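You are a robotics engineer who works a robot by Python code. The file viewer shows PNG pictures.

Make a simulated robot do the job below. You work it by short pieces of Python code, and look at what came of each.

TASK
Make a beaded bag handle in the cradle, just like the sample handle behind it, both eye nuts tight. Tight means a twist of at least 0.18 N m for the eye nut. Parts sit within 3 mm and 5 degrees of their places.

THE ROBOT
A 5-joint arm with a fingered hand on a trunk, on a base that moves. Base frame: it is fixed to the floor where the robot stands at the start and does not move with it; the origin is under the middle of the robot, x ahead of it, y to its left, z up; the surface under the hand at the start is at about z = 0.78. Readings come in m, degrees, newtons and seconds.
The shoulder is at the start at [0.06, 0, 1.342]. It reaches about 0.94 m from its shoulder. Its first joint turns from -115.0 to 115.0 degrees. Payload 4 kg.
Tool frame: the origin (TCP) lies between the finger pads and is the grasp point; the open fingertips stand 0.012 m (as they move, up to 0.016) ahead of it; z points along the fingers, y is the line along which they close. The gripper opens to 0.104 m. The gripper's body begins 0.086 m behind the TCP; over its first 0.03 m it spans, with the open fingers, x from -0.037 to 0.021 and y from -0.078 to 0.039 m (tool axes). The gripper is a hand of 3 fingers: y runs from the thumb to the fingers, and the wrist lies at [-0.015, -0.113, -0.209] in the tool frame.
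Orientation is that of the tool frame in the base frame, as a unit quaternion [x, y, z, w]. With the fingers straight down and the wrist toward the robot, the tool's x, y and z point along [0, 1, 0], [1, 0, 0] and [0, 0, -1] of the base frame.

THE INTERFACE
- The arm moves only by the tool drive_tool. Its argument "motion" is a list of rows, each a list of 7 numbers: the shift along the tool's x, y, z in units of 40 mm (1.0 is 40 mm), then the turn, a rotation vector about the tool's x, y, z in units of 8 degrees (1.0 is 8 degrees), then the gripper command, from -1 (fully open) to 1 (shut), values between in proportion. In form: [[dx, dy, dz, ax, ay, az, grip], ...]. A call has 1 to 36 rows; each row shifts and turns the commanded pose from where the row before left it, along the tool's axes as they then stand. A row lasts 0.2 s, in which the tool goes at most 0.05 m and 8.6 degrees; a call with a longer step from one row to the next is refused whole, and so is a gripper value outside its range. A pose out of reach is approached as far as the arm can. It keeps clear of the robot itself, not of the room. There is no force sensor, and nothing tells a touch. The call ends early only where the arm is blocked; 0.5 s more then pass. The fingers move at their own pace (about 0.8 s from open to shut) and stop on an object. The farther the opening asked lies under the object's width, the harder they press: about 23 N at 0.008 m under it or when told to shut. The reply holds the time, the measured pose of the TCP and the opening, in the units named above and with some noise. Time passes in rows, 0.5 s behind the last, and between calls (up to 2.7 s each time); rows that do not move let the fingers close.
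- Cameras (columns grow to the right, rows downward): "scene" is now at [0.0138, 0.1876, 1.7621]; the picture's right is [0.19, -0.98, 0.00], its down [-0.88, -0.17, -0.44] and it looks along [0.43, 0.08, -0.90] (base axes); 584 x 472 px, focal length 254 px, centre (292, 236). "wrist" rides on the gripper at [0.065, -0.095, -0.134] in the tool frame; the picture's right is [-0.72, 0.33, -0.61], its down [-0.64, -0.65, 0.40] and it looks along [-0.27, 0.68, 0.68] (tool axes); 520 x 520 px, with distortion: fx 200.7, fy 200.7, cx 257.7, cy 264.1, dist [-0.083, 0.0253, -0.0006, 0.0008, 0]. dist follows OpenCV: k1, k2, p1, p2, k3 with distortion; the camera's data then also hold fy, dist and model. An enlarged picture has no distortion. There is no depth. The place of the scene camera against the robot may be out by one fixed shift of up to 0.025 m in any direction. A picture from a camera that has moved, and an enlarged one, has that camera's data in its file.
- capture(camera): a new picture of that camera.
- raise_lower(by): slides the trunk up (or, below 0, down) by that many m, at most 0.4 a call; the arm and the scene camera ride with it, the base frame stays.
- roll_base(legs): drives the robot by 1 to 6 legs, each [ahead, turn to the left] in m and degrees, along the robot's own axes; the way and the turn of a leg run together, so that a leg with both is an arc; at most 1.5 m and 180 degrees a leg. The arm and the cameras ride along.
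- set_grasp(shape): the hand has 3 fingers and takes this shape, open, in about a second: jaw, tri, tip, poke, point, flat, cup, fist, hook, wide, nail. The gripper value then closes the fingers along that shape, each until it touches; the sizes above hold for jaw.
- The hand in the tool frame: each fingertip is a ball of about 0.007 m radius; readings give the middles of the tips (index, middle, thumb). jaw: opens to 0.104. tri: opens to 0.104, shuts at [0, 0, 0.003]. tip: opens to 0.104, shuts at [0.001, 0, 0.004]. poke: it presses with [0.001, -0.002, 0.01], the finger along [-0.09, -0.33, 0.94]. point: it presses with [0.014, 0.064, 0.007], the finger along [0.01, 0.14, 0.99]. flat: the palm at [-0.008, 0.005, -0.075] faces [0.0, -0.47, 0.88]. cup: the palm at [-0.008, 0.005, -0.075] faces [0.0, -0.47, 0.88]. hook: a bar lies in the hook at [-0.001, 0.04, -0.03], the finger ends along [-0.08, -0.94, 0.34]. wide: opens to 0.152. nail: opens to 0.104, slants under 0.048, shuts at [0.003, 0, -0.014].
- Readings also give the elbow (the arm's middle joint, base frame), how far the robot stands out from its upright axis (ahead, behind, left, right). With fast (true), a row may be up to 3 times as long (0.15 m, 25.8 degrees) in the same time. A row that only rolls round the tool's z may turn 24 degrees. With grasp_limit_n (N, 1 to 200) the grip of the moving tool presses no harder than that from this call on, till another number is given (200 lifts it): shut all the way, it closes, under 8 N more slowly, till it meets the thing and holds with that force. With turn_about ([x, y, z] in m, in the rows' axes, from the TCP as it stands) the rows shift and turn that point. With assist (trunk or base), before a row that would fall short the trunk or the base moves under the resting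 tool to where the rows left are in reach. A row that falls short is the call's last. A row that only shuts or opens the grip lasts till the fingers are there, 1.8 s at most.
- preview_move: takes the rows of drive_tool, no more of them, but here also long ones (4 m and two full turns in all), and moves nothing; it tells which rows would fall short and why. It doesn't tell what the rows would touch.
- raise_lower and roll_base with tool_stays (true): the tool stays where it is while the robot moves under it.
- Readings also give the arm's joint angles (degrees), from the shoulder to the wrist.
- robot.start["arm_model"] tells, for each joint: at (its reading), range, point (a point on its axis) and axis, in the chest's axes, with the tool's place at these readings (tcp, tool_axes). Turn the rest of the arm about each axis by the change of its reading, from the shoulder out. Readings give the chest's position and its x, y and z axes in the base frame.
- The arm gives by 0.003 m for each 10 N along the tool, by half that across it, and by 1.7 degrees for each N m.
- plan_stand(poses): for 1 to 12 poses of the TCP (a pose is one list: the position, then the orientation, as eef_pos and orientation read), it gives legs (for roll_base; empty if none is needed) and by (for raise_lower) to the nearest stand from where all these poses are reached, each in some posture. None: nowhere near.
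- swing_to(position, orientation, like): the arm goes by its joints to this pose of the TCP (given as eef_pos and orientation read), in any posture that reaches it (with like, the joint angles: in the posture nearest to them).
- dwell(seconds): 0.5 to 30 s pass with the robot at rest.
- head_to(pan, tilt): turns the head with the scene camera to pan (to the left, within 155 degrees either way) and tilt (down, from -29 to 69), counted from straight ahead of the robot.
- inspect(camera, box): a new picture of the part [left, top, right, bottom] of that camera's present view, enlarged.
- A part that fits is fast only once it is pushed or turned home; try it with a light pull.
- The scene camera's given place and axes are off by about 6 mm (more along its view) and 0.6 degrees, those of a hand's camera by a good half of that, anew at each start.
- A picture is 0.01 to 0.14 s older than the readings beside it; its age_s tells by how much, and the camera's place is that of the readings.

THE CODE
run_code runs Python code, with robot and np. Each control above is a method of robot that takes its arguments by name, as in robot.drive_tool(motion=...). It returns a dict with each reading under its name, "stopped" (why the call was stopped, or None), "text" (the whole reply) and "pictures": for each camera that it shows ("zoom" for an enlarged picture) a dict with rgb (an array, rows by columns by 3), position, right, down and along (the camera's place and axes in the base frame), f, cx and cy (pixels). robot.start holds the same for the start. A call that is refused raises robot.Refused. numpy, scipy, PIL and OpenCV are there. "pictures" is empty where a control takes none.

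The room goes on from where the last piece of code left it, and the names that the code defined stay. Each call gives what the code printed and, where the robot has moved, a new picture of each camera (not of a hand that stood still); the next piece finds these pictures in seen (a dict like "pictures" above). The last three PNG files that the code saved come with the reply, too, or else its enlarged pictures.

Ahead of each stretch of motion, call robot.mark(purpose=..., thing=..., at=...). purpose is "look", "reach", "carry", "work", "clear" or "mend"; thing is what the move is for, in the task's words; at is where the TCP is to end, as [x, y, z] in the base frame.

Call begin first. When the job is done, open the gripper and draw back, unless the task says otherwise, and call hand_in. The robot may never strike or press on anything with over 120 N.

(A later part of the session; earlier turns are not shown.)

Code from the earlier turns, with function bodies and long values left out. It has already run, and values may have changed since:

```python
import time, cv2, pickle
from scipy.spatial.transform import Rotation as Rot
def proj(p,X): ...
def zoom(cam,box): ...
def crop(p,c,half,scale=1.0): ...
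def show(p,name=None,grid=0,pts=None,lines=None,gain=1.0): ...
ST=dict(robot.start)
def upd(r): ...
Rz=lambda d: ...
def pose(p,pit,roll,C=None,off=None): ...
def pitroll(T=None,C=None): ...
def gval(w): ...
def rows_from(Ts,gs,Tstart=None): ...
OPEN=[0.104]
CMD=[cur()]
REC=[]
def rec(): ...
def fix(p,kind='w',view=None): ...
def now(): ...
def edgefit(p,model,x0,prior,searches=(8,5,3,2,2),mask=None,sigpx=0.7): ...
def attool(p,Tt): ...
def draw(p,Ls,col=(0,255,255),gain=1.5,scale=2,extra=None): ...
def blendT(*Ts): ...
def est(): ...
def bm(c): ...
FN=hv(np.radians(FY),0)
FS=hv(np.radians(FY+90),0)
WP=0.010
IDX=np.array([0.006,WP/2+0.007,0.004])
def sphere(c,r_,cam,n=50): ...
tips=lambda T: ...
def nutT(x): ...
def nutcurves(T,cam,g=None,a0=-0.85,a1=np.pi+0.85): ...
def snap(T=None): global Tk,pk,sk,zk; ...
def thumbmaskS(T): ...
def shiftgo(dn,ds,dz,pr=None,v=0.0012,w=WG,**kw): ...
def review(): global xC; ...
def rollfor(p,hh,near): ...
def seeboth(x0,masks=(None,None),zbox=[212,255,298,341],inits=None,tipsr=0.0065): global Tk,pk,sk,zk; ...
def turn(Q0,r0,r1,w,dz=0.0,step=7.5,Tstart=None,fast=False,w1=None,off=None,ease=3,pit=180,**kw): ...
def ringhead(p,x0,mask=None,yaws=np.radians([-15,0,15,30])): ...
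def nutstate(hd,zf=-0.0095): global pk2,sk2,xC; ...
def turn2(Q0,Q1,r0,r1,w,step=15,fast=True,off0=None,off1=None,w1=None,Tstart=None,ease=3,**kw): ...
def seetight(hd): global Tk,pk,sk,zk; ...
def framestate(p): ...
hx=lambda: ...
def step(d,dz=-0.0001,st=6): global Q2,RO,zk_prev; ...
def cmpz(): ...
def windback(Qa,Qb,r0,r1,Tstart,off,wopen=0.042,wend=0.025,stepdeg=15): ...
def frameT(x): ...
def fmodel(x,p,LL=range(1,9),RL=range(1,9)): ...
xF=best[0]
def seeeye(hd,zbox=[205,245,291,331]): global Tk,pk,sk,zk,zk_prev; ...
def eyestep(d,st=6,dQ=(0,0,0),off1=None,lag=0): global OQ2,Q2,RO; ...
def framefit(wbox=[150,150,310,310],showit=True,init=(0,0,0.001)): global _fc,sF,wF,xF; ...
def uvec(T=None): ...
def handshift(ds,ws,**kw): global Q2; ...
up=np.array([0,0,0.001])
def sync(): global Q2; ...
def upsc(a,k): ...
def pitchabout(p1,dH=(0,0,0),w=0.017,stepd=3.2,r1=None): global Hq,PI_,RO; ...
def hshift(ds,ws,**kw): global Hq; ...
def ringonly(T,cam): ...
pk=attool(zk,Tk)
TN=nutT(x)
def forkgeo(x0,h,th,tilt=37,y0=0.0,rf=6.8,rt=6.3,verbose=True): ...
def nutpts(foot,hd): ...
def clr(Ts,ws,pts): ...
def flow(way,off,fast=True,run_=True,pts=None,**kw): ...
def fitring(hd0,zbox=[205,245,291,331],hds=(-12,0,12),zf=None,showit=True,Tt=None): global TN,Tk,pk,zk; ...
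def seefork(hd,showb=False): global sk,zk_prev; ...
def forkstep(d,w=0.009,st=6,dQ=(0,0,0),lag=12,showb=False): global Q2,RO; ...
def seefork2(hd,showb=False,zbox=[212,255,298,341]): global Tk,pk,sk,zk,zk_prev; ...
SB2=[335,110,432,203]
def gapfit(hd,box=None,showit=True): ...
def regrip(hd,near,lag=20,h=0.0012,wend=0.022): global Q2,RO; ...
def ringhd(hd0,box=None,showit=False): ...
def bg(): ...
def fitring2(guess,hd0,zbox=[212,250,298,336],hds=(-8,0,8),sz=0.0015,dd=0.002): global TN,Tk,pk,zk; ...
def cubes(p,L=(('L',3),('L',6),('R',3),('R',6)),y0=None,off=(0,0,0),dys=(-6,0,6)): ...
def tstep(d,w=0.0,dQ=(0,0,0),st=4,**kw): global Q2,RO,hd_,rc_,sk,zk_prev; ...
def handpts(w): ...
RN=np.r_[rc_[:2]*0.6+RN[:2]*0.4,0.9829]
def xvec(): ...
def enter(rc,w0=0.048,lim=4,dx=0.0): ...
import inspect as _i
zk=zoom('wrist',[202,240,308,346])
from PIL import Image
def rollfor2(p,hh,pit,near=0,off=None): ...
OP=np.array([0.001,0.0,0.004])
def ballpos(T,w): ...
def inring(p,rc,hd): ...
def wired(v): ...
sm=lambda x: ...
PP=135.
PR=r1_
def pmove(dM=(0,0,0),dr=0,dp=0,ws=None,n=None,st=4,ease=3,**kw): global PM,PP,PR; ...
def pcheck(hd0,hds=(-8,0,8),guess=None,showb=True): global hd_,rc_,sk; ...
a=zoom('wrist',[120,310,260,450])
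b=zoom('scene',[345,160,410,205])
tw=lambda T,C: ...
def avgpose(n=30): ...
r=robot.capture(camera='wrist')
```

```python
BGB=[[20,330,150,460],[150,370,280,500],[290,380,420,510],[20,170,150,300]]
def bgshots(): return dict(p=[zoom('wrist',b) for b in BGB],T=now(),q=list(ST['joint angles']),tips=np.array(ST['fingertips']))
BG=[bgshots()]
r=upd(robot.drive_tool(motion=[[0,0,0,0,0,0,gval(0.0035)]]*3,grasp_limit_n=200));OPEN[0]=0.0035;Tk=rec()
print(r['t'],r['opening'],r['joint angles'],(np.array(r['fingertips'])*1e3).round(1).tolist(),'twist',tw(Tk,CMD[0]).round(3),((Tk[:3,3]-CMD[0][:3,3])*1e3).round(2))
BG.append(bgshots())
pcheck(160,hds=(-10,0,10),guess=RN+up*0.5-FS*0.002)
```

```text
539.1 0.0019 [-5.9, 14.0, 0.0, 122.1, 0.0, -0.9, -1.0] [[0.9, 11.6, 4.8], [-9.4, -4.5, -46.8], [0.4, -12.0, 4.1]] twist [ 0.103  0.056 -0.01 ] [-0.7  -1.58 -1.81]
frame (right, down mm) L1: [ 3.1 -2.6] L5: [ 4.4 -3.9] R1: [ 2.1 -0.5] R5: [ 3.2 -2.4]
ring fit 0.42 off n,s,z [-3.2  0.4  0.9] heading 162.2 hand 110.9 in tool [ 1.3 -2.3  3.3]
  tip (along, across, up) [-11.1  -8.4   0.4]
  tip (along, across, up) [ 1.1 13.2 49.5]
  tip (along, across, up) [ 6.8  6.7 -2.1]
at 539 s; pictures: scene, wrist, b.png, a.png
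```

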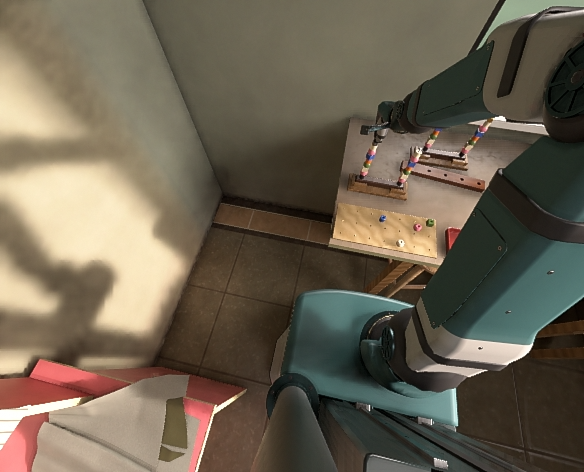

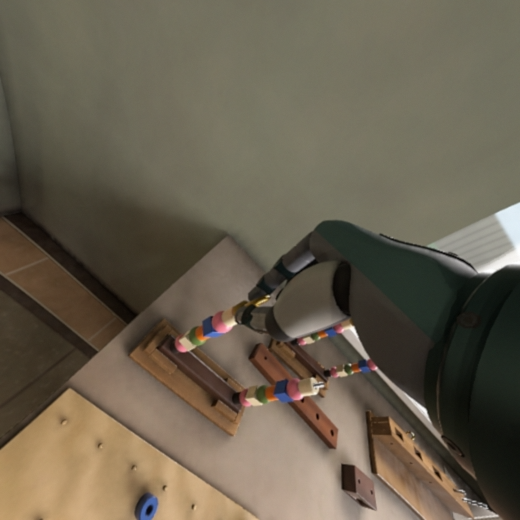

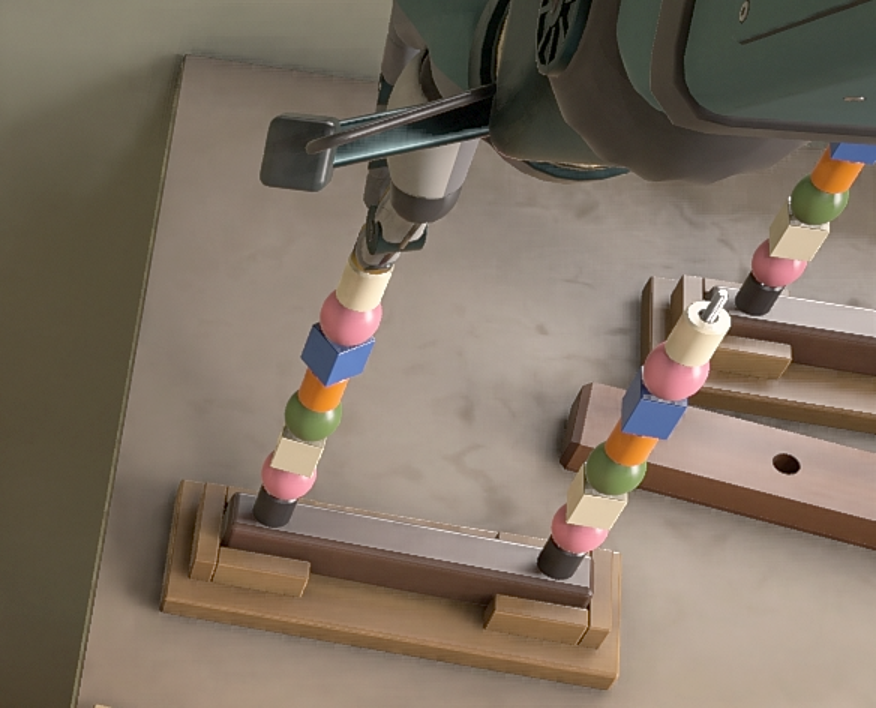

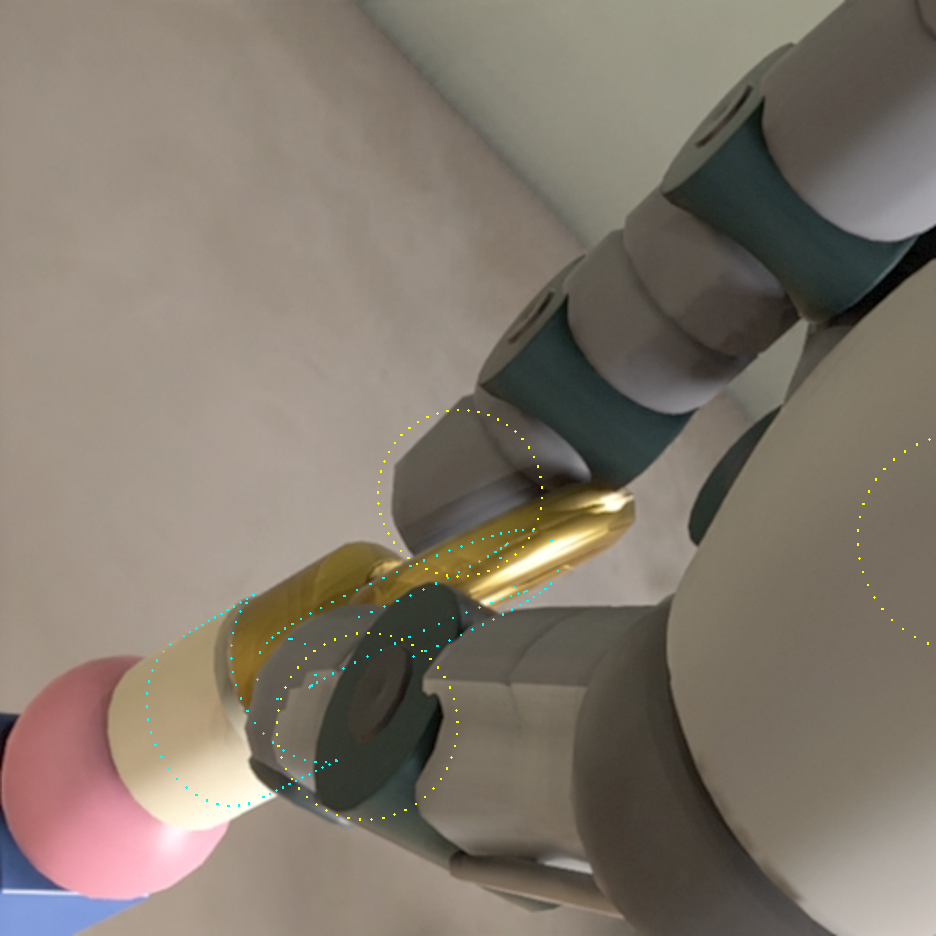

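```python
def bgrot(A,B):
    """rotation and shift of the hand between two sets of background pictures (tool axes), by tracking"""
    out=[]
    for pa,pb in zip(A['p'],B['p']):
        ga=cv2.cvtColor(pa['rgb'],cv2.COLOR_RGB2GRAY).astype(np.float32);gb=cv2.cvtColor(pb['rgb'],cv2.COLOR_RGB2GRAY).astype(np.float32)
        ga=cv2.GaussianBlur(ga,(0,0),1.5);gb=cv2.GaussianBlur(gb,(0,0),1.5)
        Wm=np.eye(2,3,dtype=np.float32)
        try: cc,Wm=cv2.findTransformECC(ga,gb,Wm,cv2.MOTION_EUCLIDEAN,(3,200,1e-7),None,1)
        except Exception as e: cc=0
        c=np.array([ga.shape[1]/2,ga.shape[0]/2]);d=Wm[:,:2]@c+Wm[:,2]-c
        print('cc',round(cc,4),'shift deg',np.degrees(d/pa['f']).round(3),'spin',np.degrees(np.arctan2(Wm[1,0],Wm[0,0])).round(3))
bgrot(BG[0],BG[1])
print(tw(BG[1]['T'],BG[0]['T']).round(3),((BG[1]['T'][:3,3]-BG[0]['T'][:3,3])*1e3).round(2))
zk=zoom('wrist',[202,240,308,346]);show(np.array(Image.fromarray(zk['rgb']).resize((1000,1000),Image.LANCZOS)),'w',gain=1.5)
framefit(wbox=[150,270,340,460],init=(0.001,-0.001,0.002))
```

```text
cc 0.9996 shift deg [-0.116 -0.045] spin 0.108
cc 0.9888 shift deg [-0.062 -0.021] spin -0.019
cc 0.9741 shift deg [-0.056  0.04 ] spin 0.209
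cc 0.9984 shift deg [-0.036 -0.046] spin 0.104
[0.059 0.044 0.235] [-2.3  -1.25 -1.62]
[0.73 0.72] rot n,s,z [ 0.83  1.8  -0.45] tipL [ 6.6 -3.4 -0.9] footL [ 1.2 -0.9 -0.8] footR [ 0.2 -0.9 -2.6]
at 539 s; pictures: w.png, a.png
```

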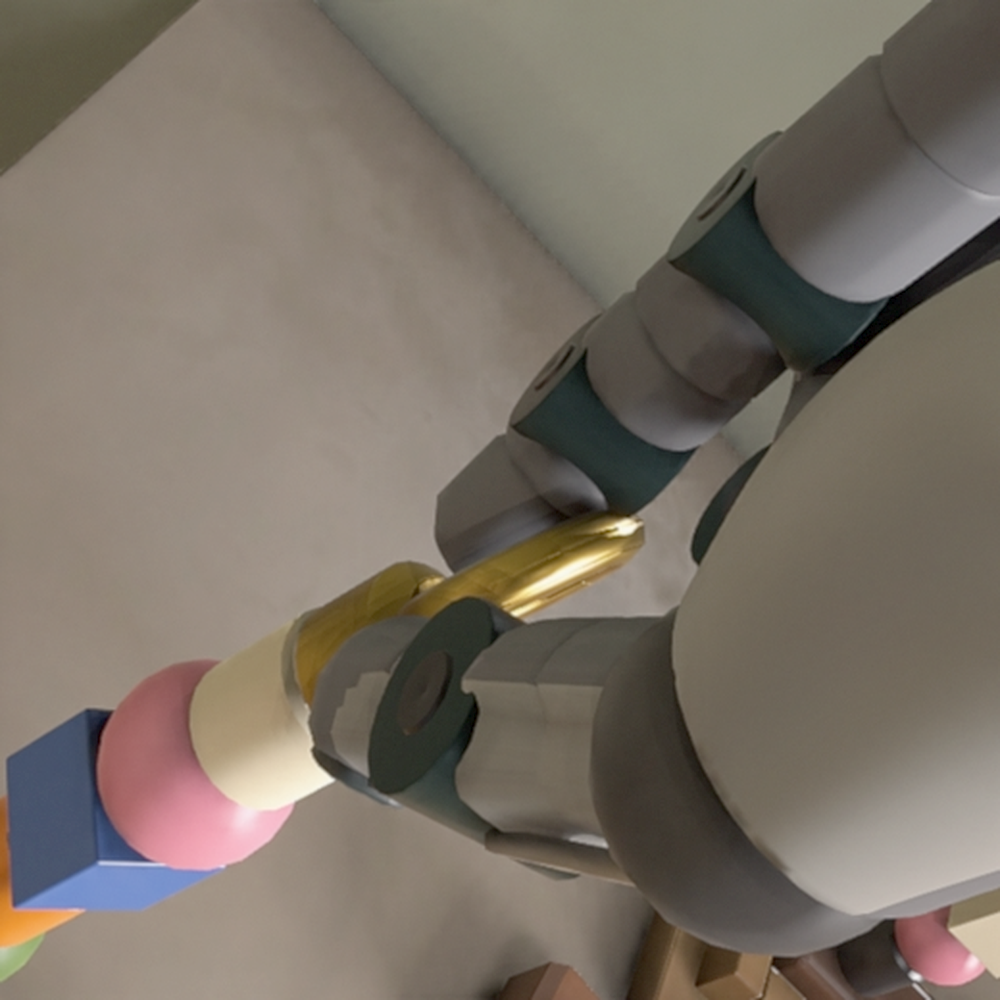

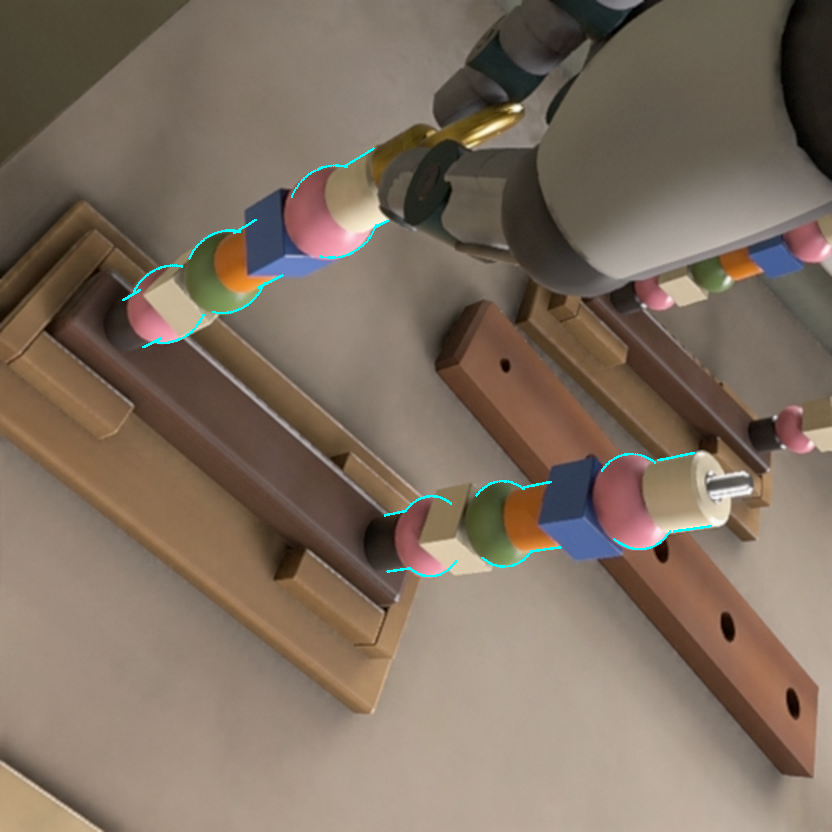

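```python
robot.mark(purpose='mend',thing='left eye nut',at=RN.round(4).tolist())
r=upd(robot.drive_tool(motion=[[0,0,0,0,0,0,gval(w)] for w in (0.009,0.013,0.017,0.020)]));OPEN[0]=0.020;Tk=rec()
print(r['t'],r['opening'],r['joint angles'],(np.array(r['fingertips'])*1e3).round(1).tolist(),'twist',tw(Tk,CMD[0]).round(3),((Tk[:3,3]-CMD[0][:3,3])*1e3).round(2))
BG.append(bgshots());bgrot(BG[1],BG[2]);print();bgrot(BG[0],BG[2])
pcheck(163,hds=(-6,0,6),guess=RN+up*0.5)
```

```text
540.6 0.0215 [-5.8, 14.0, 0.0, 122.1, 0.0, -1.0, -0.9] [[-0.4, 19.9, 3.7], [-9.4, -4.5, -46.8], [0.1, -16.9, 2.8]] twist [ 0.121  0.099 -0.091] [-0.42 -2.22 -2.02]
cc 0.999 shift deg [-0.097 -0.099] spin -0.014
cc 0.9787 shift deg [-0.022 -0.222] spin -0.24
cc 0.9669 shift deg [-0.022 -0.204] spin -0.031
cc 0.9988 shift deg [-0.057 -0.059] spin -0.091

cc 0.999 shift deg [-0.213 -0.143] spin 0.093
cc 0.9591 shift deg [-0.09  -0.171] spin -0.113
cc 0.9572 shift deg [-0.016 -0.051] spin 0.038
cc 0.9969 shift deg [-0.095 -0.108] spin 0.011
frame (right, down mm) L1: [ 3.8 -4.8] L5: [ 5.5 -7.5] R1: [ 2.7 -2.4] R5: [ 3.4 -4.9]
ring fit 0.54 off n,s,z [-1.2  1.3  0.8] heading 163.2 hand 110.9 in tool [ 2.6 -0.2  3.6]
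  tip (along, across, up) [-17.6  -9.9   2.7]
  tip (along, across, up) [ 2.  16.  49.4]
  tip (along, across, up) [11.6 12.1 -1.5]
at 541 s; pictures: scene, wrist, b.png, a.png
```

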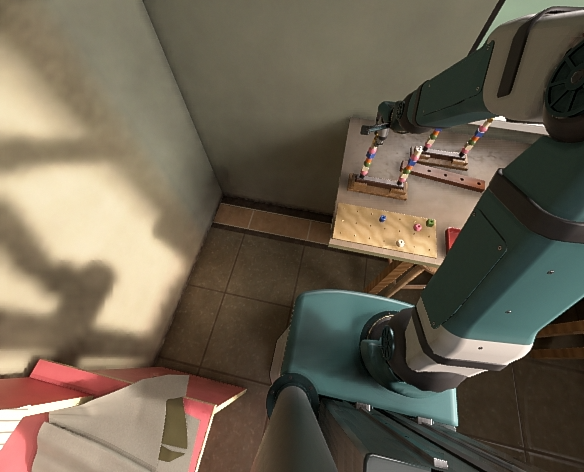

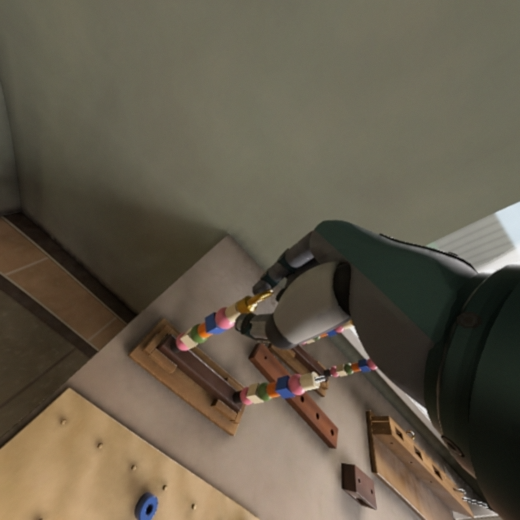

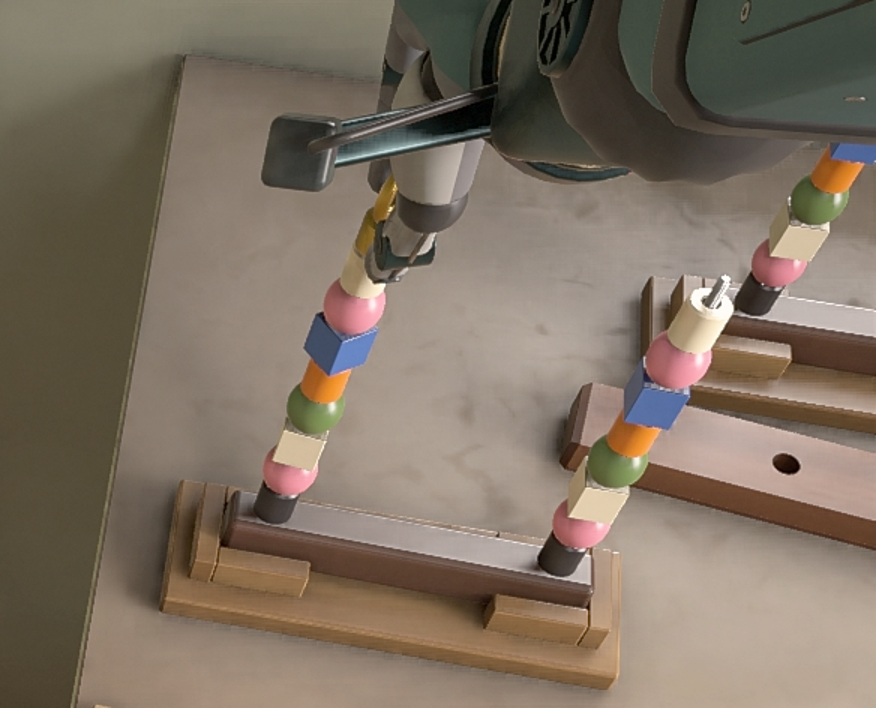

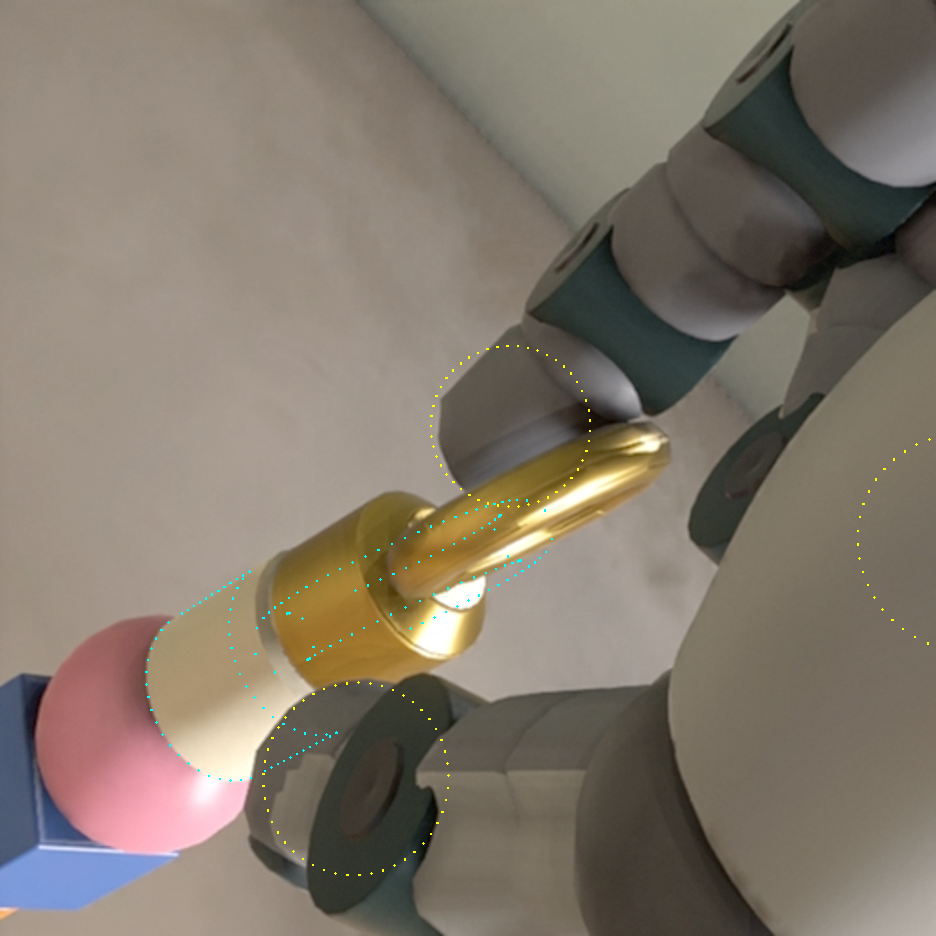

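```python
framefit(wbox=[150,270,340,460],init=(0.003,-0.002,0.003))
a=zoom('wrist',[235,262,295,322]);b=zoom('scene',[345,125,415,200])
show(np.array(Image.fromarray(a['rgb']).resize((900,900),Image.LANCZOS)),'w',gain=1.6)
show(np.array(Image.fromarray(b['rgb']).resize((1050,1125),Image.LANCZOS)),'b',gain=1.5)
```

```text
[0.78 0.67] rot n,s,z [ 1.01  3.92 -0.36] tipL [13.7 -4.3 -0. ] footL [ 1.8 -1.2  0.4] footR [ 0.9 -1.2 -1.8]
at 541 s; pictures: a.png, w.png, b.png
```

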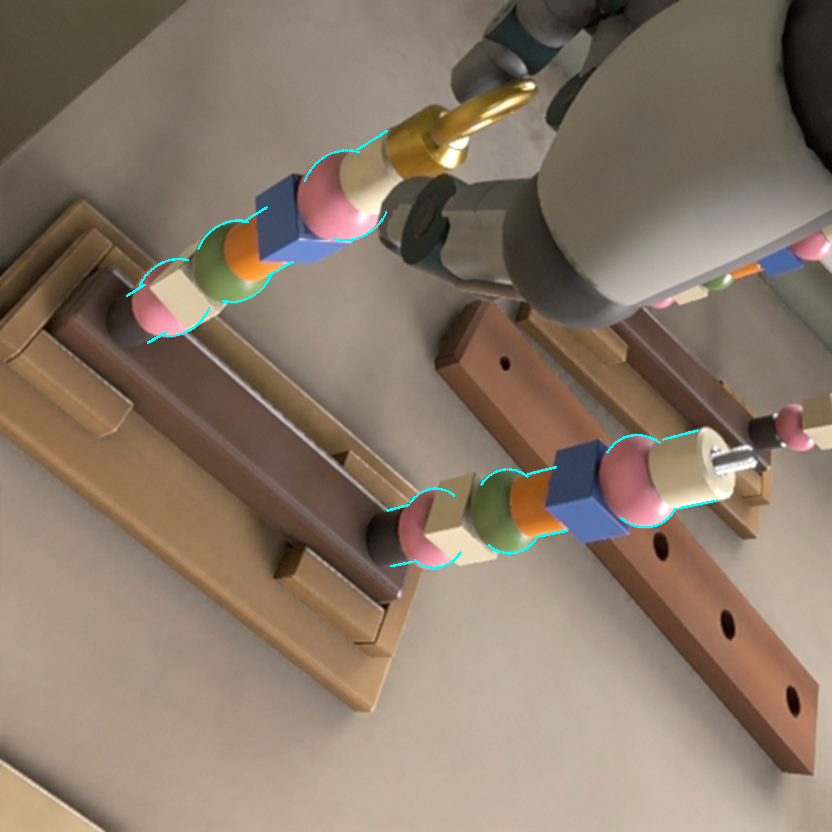

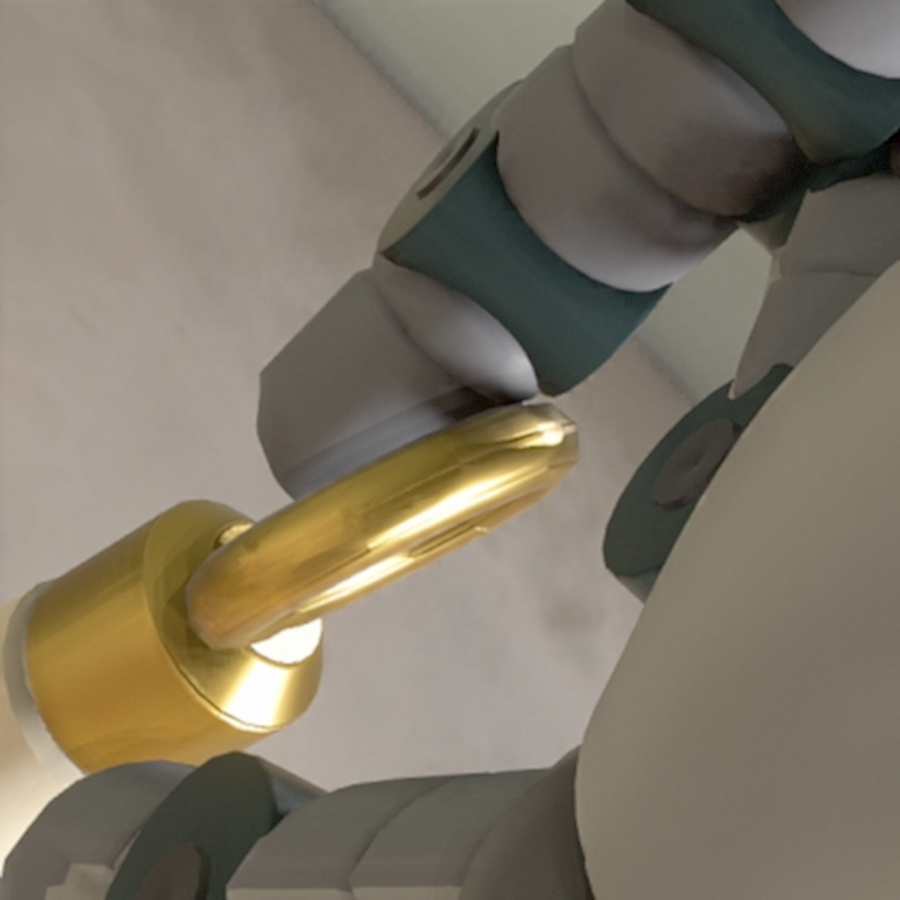

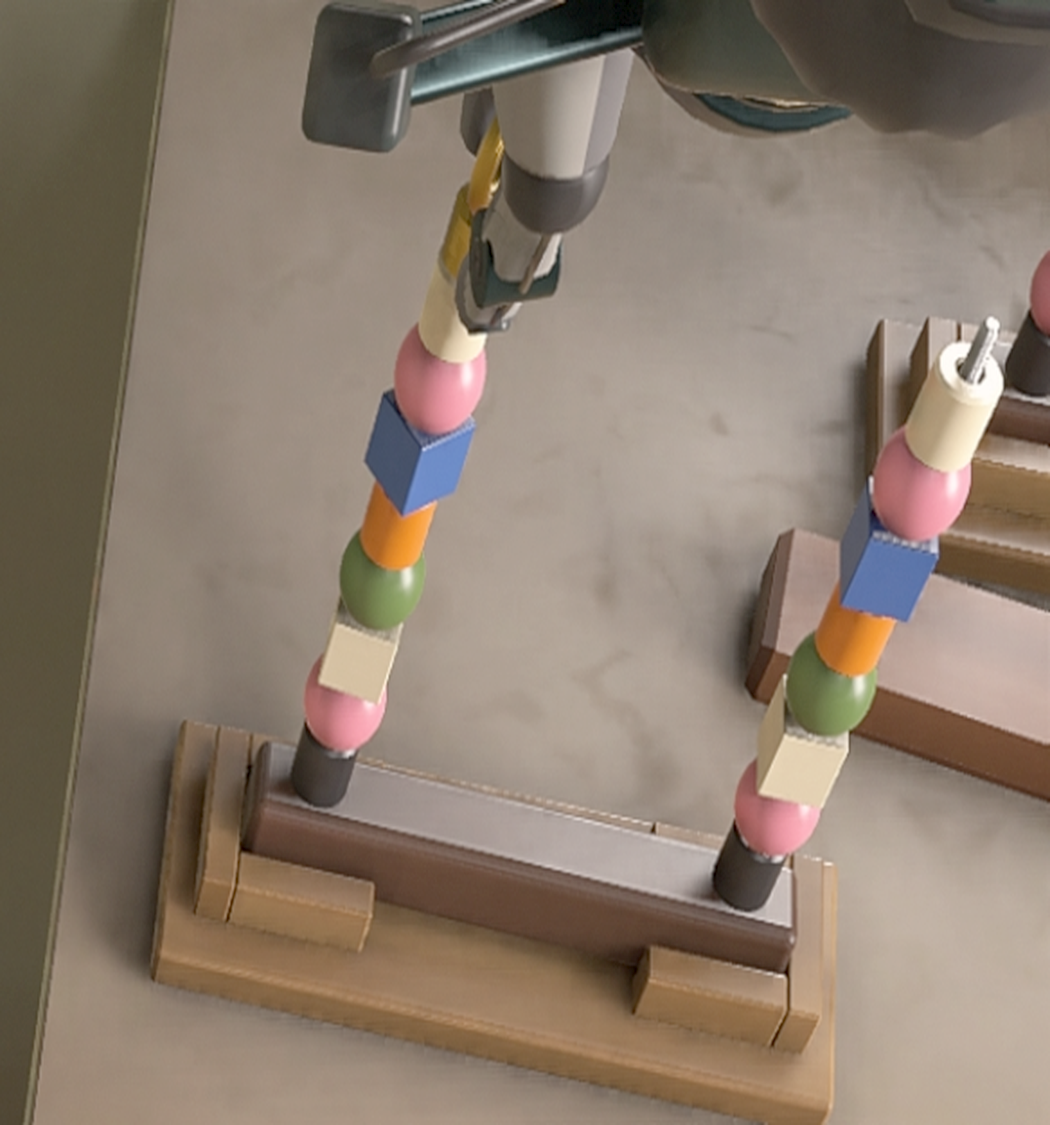

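```python
D=frameT(xF);rcf=(D@np.r_[RN,1])[:3];print((rcf-RN)@np.c_[FN,FS,[0,0,1]]*1e3)
def ringlocal(rcf,rv,hd0,sp=0.0015,zbox=[212,250,298,336],hds=(-8,0,8),Tt=None):
    global Tk,zk,pk,TN
    Tk=blendT(now(),est()) if Tt is None else Tt;zk=zoom('wrist',zbox);pk=attool(zk,Tk);best=None;ax=Rot.from_rotvec([rv[0],rv[1],0]).apply([0,0,1])
    for hd in hds:
        for a_ in(-0.0015,0,0.0015):
            for b_ in(-0.0015,0,0.0015):
                xi=np.r_[rcf-ax*0.0255+pk['right']*a_+pk['down']*b_,rv[:2],np.radians(hd0+hd)];x0=np.r_[rcf-ax*0.0255]
                x,q_=edgefit(pk,lambda x:nutcurves(nutT(x),pk['position']),xi,lambda x:np.r_[(x[:3]-x0)/sp*0.6,(x[3:5]-xi[3:5])/0.01,(x[5]-xi[5])/0.4],searches=(10,6,4,2),sigpx=1.2)
                if best is None or q_>best[1]: best=(x,q_)
    x,q_=best;TN=nutT(x);rc=(TN@[0,0,0.0255,1])[:3];print('ring fit',round(q_,2),'off n,s,z',((rc-RN)@np.c_[FN,FS,[0,0,1]]*1e3).round(1),'heading',np.degrees(x[5]).round(1),'hand',round(hx(),1),'in tool',((np.linalg.inv(Tk)@np.r_[rc,1])[:3]*1e3).round(1))
    for t_ in tips(Tk): print('  tip (along, across, up)',(((np.linalg.inv(TN)@np.r_[t_,1])[:3]-[0,0,0.0255])*1e3).round(1))
    show(draw(pk,nutcurves(TN,pk['position']),extra=[sphere(t_,0.007,pk['position']) for t_ in tips(Tk)],scale=1.8,gain=1.5),'a')
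    return rc,np.degrees(x[5])
rc_,hd_=ringlocal(rcf,xF[3:],163)
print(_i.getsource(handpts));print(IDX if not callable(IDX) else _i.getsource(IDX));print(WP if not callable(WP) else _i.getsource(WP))
```

```text
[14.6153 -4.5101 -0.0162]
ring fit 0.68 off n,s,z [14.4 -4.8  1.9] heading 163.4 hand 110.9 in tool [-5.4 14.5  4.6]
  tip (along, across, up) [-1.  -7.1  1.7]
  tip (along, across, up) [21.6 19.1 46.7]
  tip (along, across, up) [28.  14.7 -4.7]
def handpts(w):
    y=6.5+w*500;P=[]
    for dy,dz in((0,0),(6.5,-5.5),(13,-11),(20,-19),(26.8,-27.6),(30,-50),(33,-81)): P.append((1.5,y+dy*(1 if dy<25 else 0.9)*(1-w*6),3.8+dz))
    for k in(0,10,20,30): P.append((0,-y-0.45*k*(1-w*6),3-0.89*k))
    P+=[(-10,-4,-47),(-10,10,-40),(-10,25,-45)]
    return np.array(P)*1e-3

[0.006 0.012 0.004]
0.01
at 541 s; pictures: a.png
```

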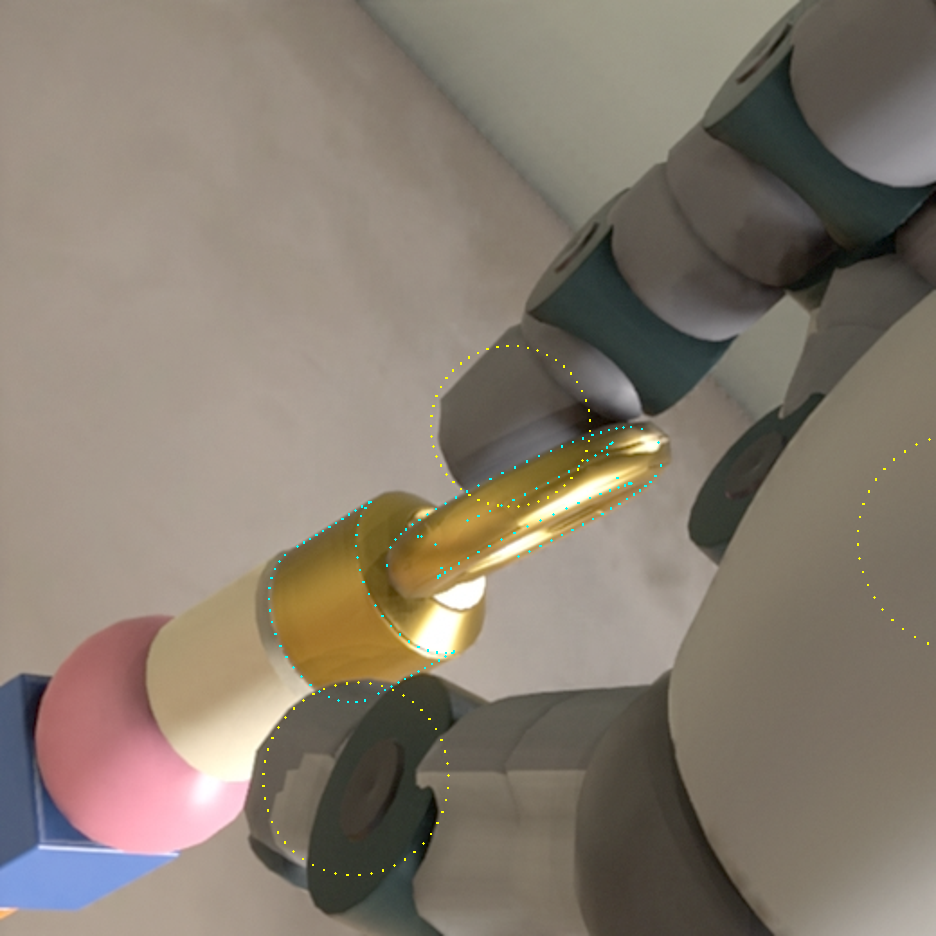

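```python
def idxoff(w): 
    y=0.0078+w/2;return np.array([0.0024-0.135*y,y,0.0042])
def imove(P1,p1,r1,w1,n,fP=(0,1),fA=(0,1),fW=(0,1),I0=None,I1=None,run_=True,hd=None,**kw):
    """move the index ball to P1 (command coordinates) while pitch, roll and opening change"""
    global PI0,PP,PR
    I0=np.array(ST['fingertips'][0]) if I0 is None else I0;I1=idxoff(w1) if I1 is None else I1;w0=OPEN[0]
    Pa=(CMD[0]@np.r_[I0,1])[:3];Ts=[];ws=[];f=lambda t,ab:sm((t-ab[0])/(ab[1]-ab[0]))
    for t in np.linspace(0,1,n+1)[1:]:
        b=f(t,fW);w=w0+(w1-w0)*b;a=f(t,fA);T,q,ok=pose(Pa+(P1-Pa)*f(t,fP),PP+(p1-PP)*a,PR+(r1-PR)*a,off=I0+(I1-I0)*b);assert ok;Ts.append(T);ws.append(w)
        if not run_:
            bb=[inring(x,RC,hd_ if hd is None else hd) for x in((T@np.r_[I0+(I1-I0)*b,1])[:3],ballpos(T,w)[1])];print(round(t,2),round(w,3),[(x*1e3).round(1).tolist() for x in bb],[float(round(wired(x)*1e3,1)) for x in bb])
    rows=rows_from(Ts,[gval(w) for w in ws],CMD[0]);tx=robot.preview_move(motion=rows)['text'];assert tx.startswith('every row is in reach'),tx
    if not run_: print(np.abs(rows).max(0).round(2));return
    r=upd(robot.drive_tool(motion=rows,**kw));CMD[0]=Ts[-1];PP,PR=p1,r1;OPEN[0]=w1;Tk=rec()
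    print('t',r['t'],r['stopped'],'open',r['opening'],r['joint angles'],'tips',(np.array(r['fingertips'])[[0,2]]*1e3).round(1).tolist(),'cam-cmd',((Tk[:3,3]-Ts[-1][:3,3])*1e3).round(1),'eef-cmd',((np.array(r['eef_pos'])-Ts[-1][:3,3])*1e3).round(1),'hx',round(hx(),1));return r
Ti=(Tk@np.r_[ST['fingertips'][0],1])[:3];Ci=(CMD[0]@np.r_[ST['fingertips'][0],1])[:3];print('cmd - est',(Ci-Ti)*1e3)
RC=RN+np.array([0,0,0.0005])+(Ci-Ti);print(RC)
P1=RC+Rz(163.4)@np.array([-0.0005,-0.0080,0.0]);r1=rollfor2(RC,163.4-90-15,180,near=-40,off=OP);print(r1)
imove(P1,180,r1,0.012,22,fP=(0,0.4),fA=(0.2,1),fW=(0.1,0.6),run_=False)
```

```text
cmd - est [0.3054 1.6062 1.3818]
[0.5161 0.5125 0.9848]
-35.52111589813829
0.05 0.02 [[-15.4, -10.3, 2.9], [14.9, 11.9, -2.5]] [2.1, 3.3]
0.09 0.02 [[-13.9, -10.1, 2.6], [16.4, 12.1, -2.8]] [1.3, 4.1]
0.14 0.02 [[-11.8, -9.7, 2.2], [18.3, 12.4, -3.2]] [0.4, 5.4]
0.18 0.019 [[-9.3, -9.3, 1.7], [20.3, 12.6, -3.6]] [0.0, 6.7]
0.23 0.019 [[-6.6, -8.9, 1.2], [22.1, 12.6, -3.8]] [0.3, 7.9]
0.27 0.018 [[-4.2, -8.6, 0.7], [23.4, 12.8, -3.5]] [1.3, 8.9]
0.32 0.017 [[-2.2, -8.3, 0.3], [24.0, 12.9, -2.7]] [2.4, 9.3]
0.36 0.016 [[-0.9, -8.1, 0.1], [23.7, 13.1, -1.5]] [3.2, 9.1]
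0.41 0.015 [[-0.5, -8.0, 0.0], [22.4, 13.1, 0.1]] [3.5, 8.2]
0.45 0.014 [[-0.5, -8.0, 0.0], [20.6, 13.0, 1.9]] [3.5, 7.1]
0.5 0.013 [[-0.5, -8.0, 0.0], [18.9, 13.0, 3.7]] [3.5, 6.3]
0.55 0.012 [[-0.5, -8.0, -0.0], [17.3, 13.1, 5.5]] [3.5, 5.7]
0.59 0.012 [[-0.5, -8.0, 0.0], [15.7, 13.3, 7.4]] [3.5, 5.6]
0.64 0.012 [[-0.5, -8.0, 0.0], [14.3, 13.7, 9.2]] [3.5, 5.7]
0.68 0.012 [[-0.5, -8.0, 0.0], [12.8, 13.8, 11.0]] [3.5, 5.8]
0.73 0.012 [[-0.5, -8.0, 0.0], [11.2, 13.9, 12.5]] [3.5, 5.8]
0.77 0.012 [[-0.5, -8.0, 0.0], [9.7, 13.8, 13.9]] [3.5, 5.8]
0.82 0.012 [[-0.5, -8.0, 0.0], [8.3, 13.7, 15.0]] [3.5, 5.8]
0.86 0.012 [[-0.5, -8.0, -0.0], [7.1, 13.5, 15.9]] [3.5, 5.7]
0.91 0.012 [[-0.5, -8.0, 0.0], [6.1, 13.4, 16.5]] [3.5, 5.7]
0.95 0.012 [[-0.5, -8.0, 0.0], [5.5, 13.2, 16.9]] [3.5, 5.7]
1.0 0.012 [[-0.5, -8.0, 0.0], [5.2, 13.2, 17.0]] [3.5, 5.7]
[0.03 0.05 0.02 0.45 0.14 0.41 0.77]
at 541 s; pictures: scene, wrist
```

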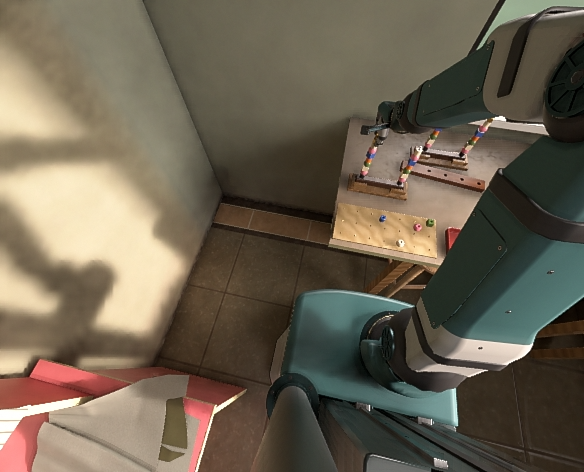

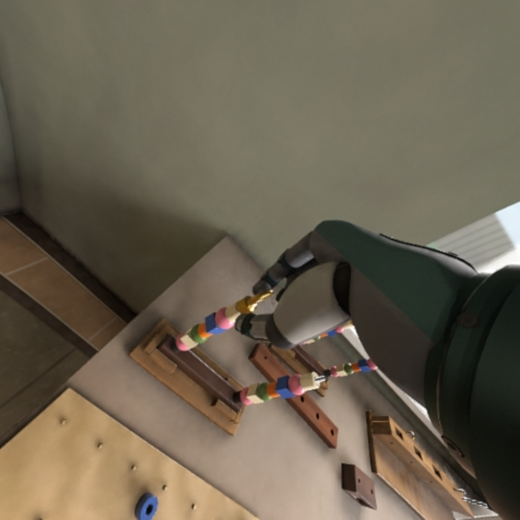

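```python
robot.mark(purpose='mend',thing='left eye nut',at=RN.round(4).tolist())
imove(P1,180,r1,0.012,22,fP=(0,0.4),fA=(0.2,1),fW=(0.1,0.6))
sk=fix(zoom('scene',SB2),'s');framestate(sk)
rc_,hd_=ringlocal(RN+up*0.5,np.zeros(3),163,sp=0.001)
def seeS(Tt=None,rad=60):
    Tt=Tk if Tt is None else Tt;c=proj(sk,rc_);p=crop(sk,c,rad)
    show(draw(p,nutcurves(TN,sk['position']),extra=[sphere(t_,0.007,sk['position']) for t_ in tips(Tt)],scale=7,gain=1.5),'b')
seeS()
```

```text
t 546.0 None open 0.0132 [-8.4, 36.1, 0.0, 77.9, 0.0, 66.0, -35.8] tips [[1.1, 12.9, 4.1], [0.2, -14.3, 3.9]] cam-cmd [-0.6 -1.8 -1.8] eef-cmd [-1.6 -2.6 -0.1] hx 148.4
frame (right, down mm) L1: [1.9 0.3] L5: [1.4 1.5] R1: [1.4 0.8] R5: [1.  0.8]
ring fit 0.6 off n,s,z [-0.2  0.5  1.7] heading 166.7 hand 148.4 in tool [-0.9  7.   8.1]
  tip (along, across, up) [-0.4 -7.4 -0.4]
  tip (along, across, up) [-15.5 -20.2  50.7]
  tip (along, across, up) [ 5.6 13.3 16.2]
at 546 s; pictures: scene, wrist, a.png, b.png
```

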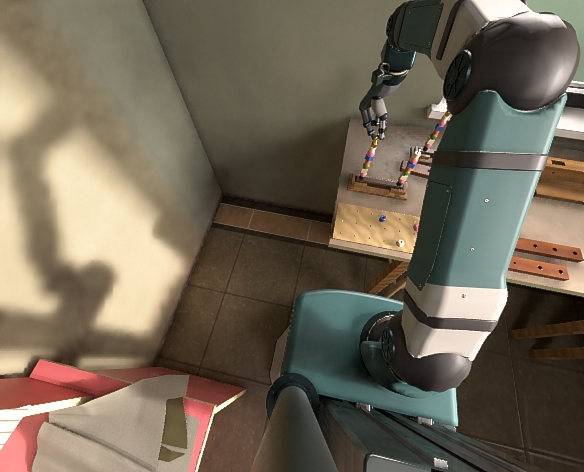

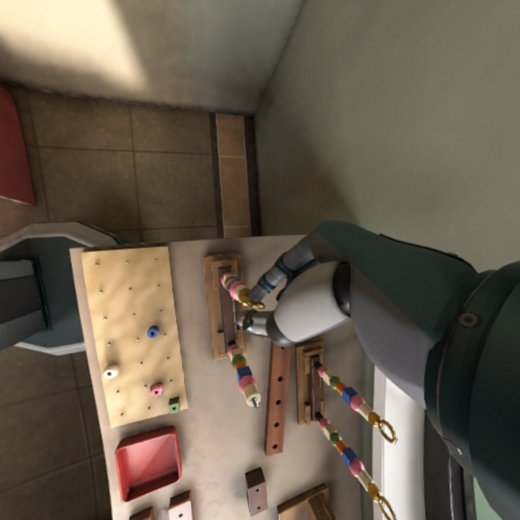

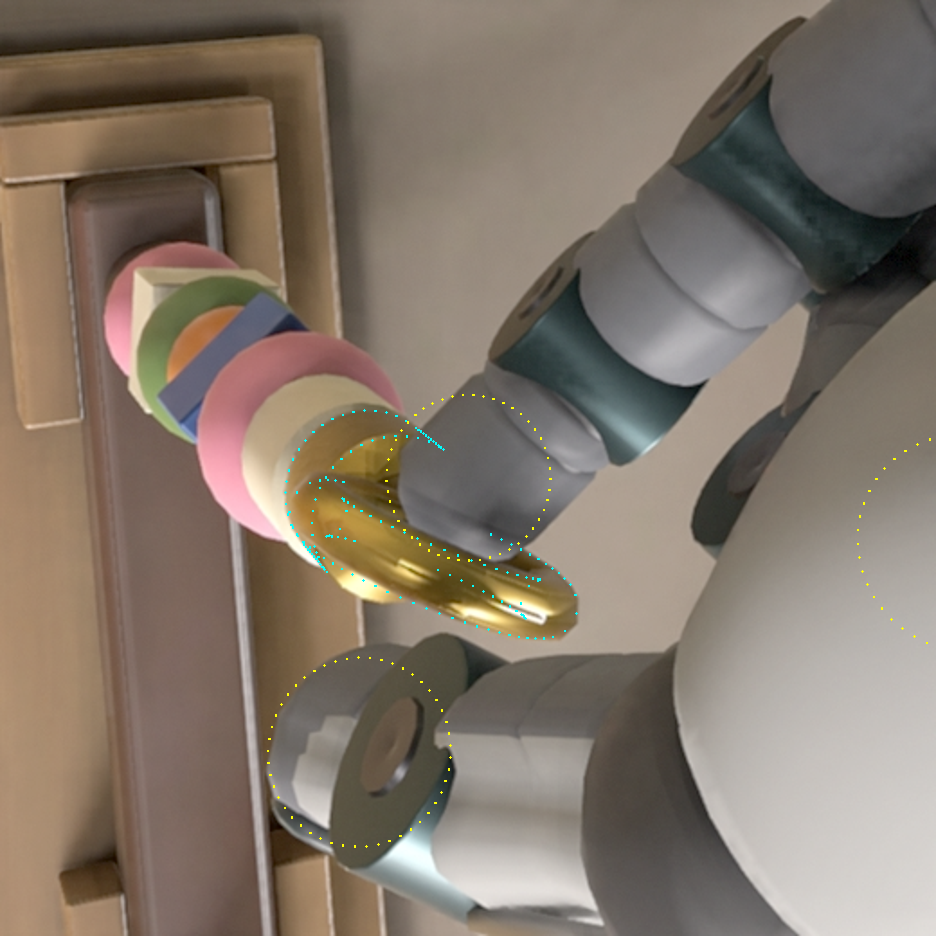

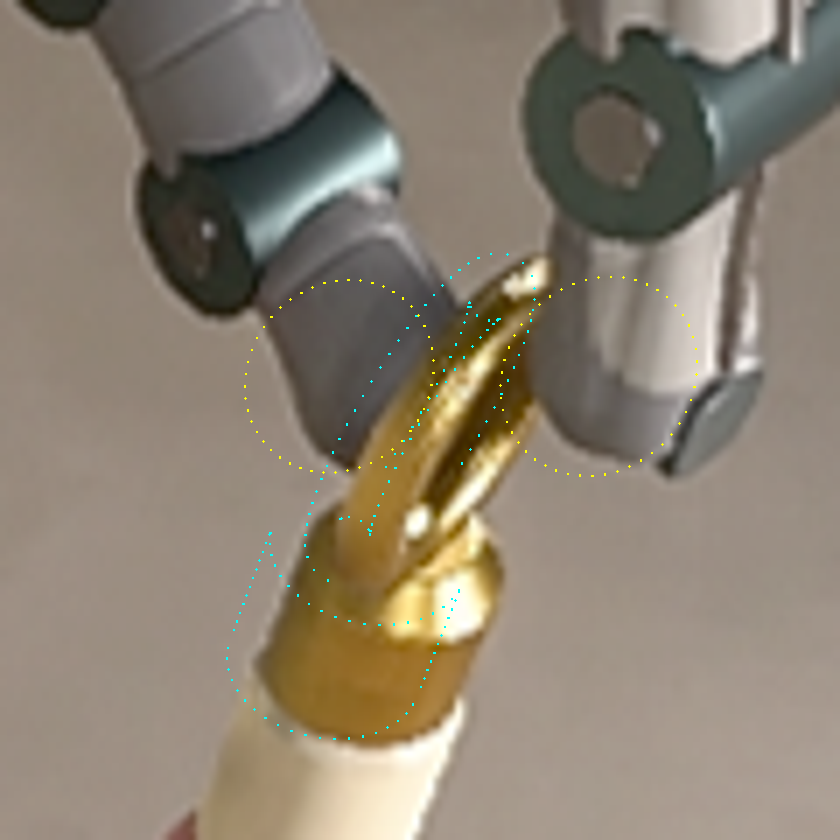

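```python
Ci=(CMD[0]@np.r_[ST['fingertips'][0],1])[:3];RC=Ci-Rz(166.7)@np.array([-0.0004,-0.0074,-0.0002]);print(RC)
lag_=33;uu=Rz(166.7-lag_+90)@np.array([1,0,0]);P1=RC+uu*0.003+up*0.2
r1=rollfor2(RC,166.7-90-lag_,180,near=-20,off=OP);print(r1,uu)
robot.mark(purpose='work',thing='left eye nut',at=RN.round(4).tolist())
imove(P1,180,r1,0.003,11,fP=(0,0.6),fA=(0.4,1),fW=(0.3,0.9))
sk=fix(zoom('scene',SB2),'s');framestate(sk)
rc_,hd_=ringlocal(rc_,np.zeros(3),166,sp=0.001);seeS()
```

```text
[0.5159 0.5127 0.9856]
-21.838970721716123 [-0.723  -0.6909  0.    ]
t 548.7 None open 0.0054 [-7.0, 35.5, 0.0, 79.2, 0.0, 65.5, -22.2] tips [[1.8, 5.5, 2.8], [-1.0, -7.5, 2.0]] cam-cmd [-0.4 -0.8 -2. ] eef-cmd [-1.  -1.  -1.8] hx 133.3
frame (right, down mm) L1: [ 2.7 -1.3] L5: [3.2 1.4] R1: [1.3 1.3] R5: [2.5 2.7]
ring fit 0.46 off n,s,z [-0.4  0.5  1.8] heading 165.8 hand 133.3 in tool [ 0.8 11.1  2.6]
  tip (along, across, up) [3.3 3.3 3.2]
  tip (along, across, up) [-22.8 -17.2  56.7]
  tip (along, across, up) [ 6.2 13.2 11.7]
at 549 s; pictures: scene, wrist, a.png, b.png
```

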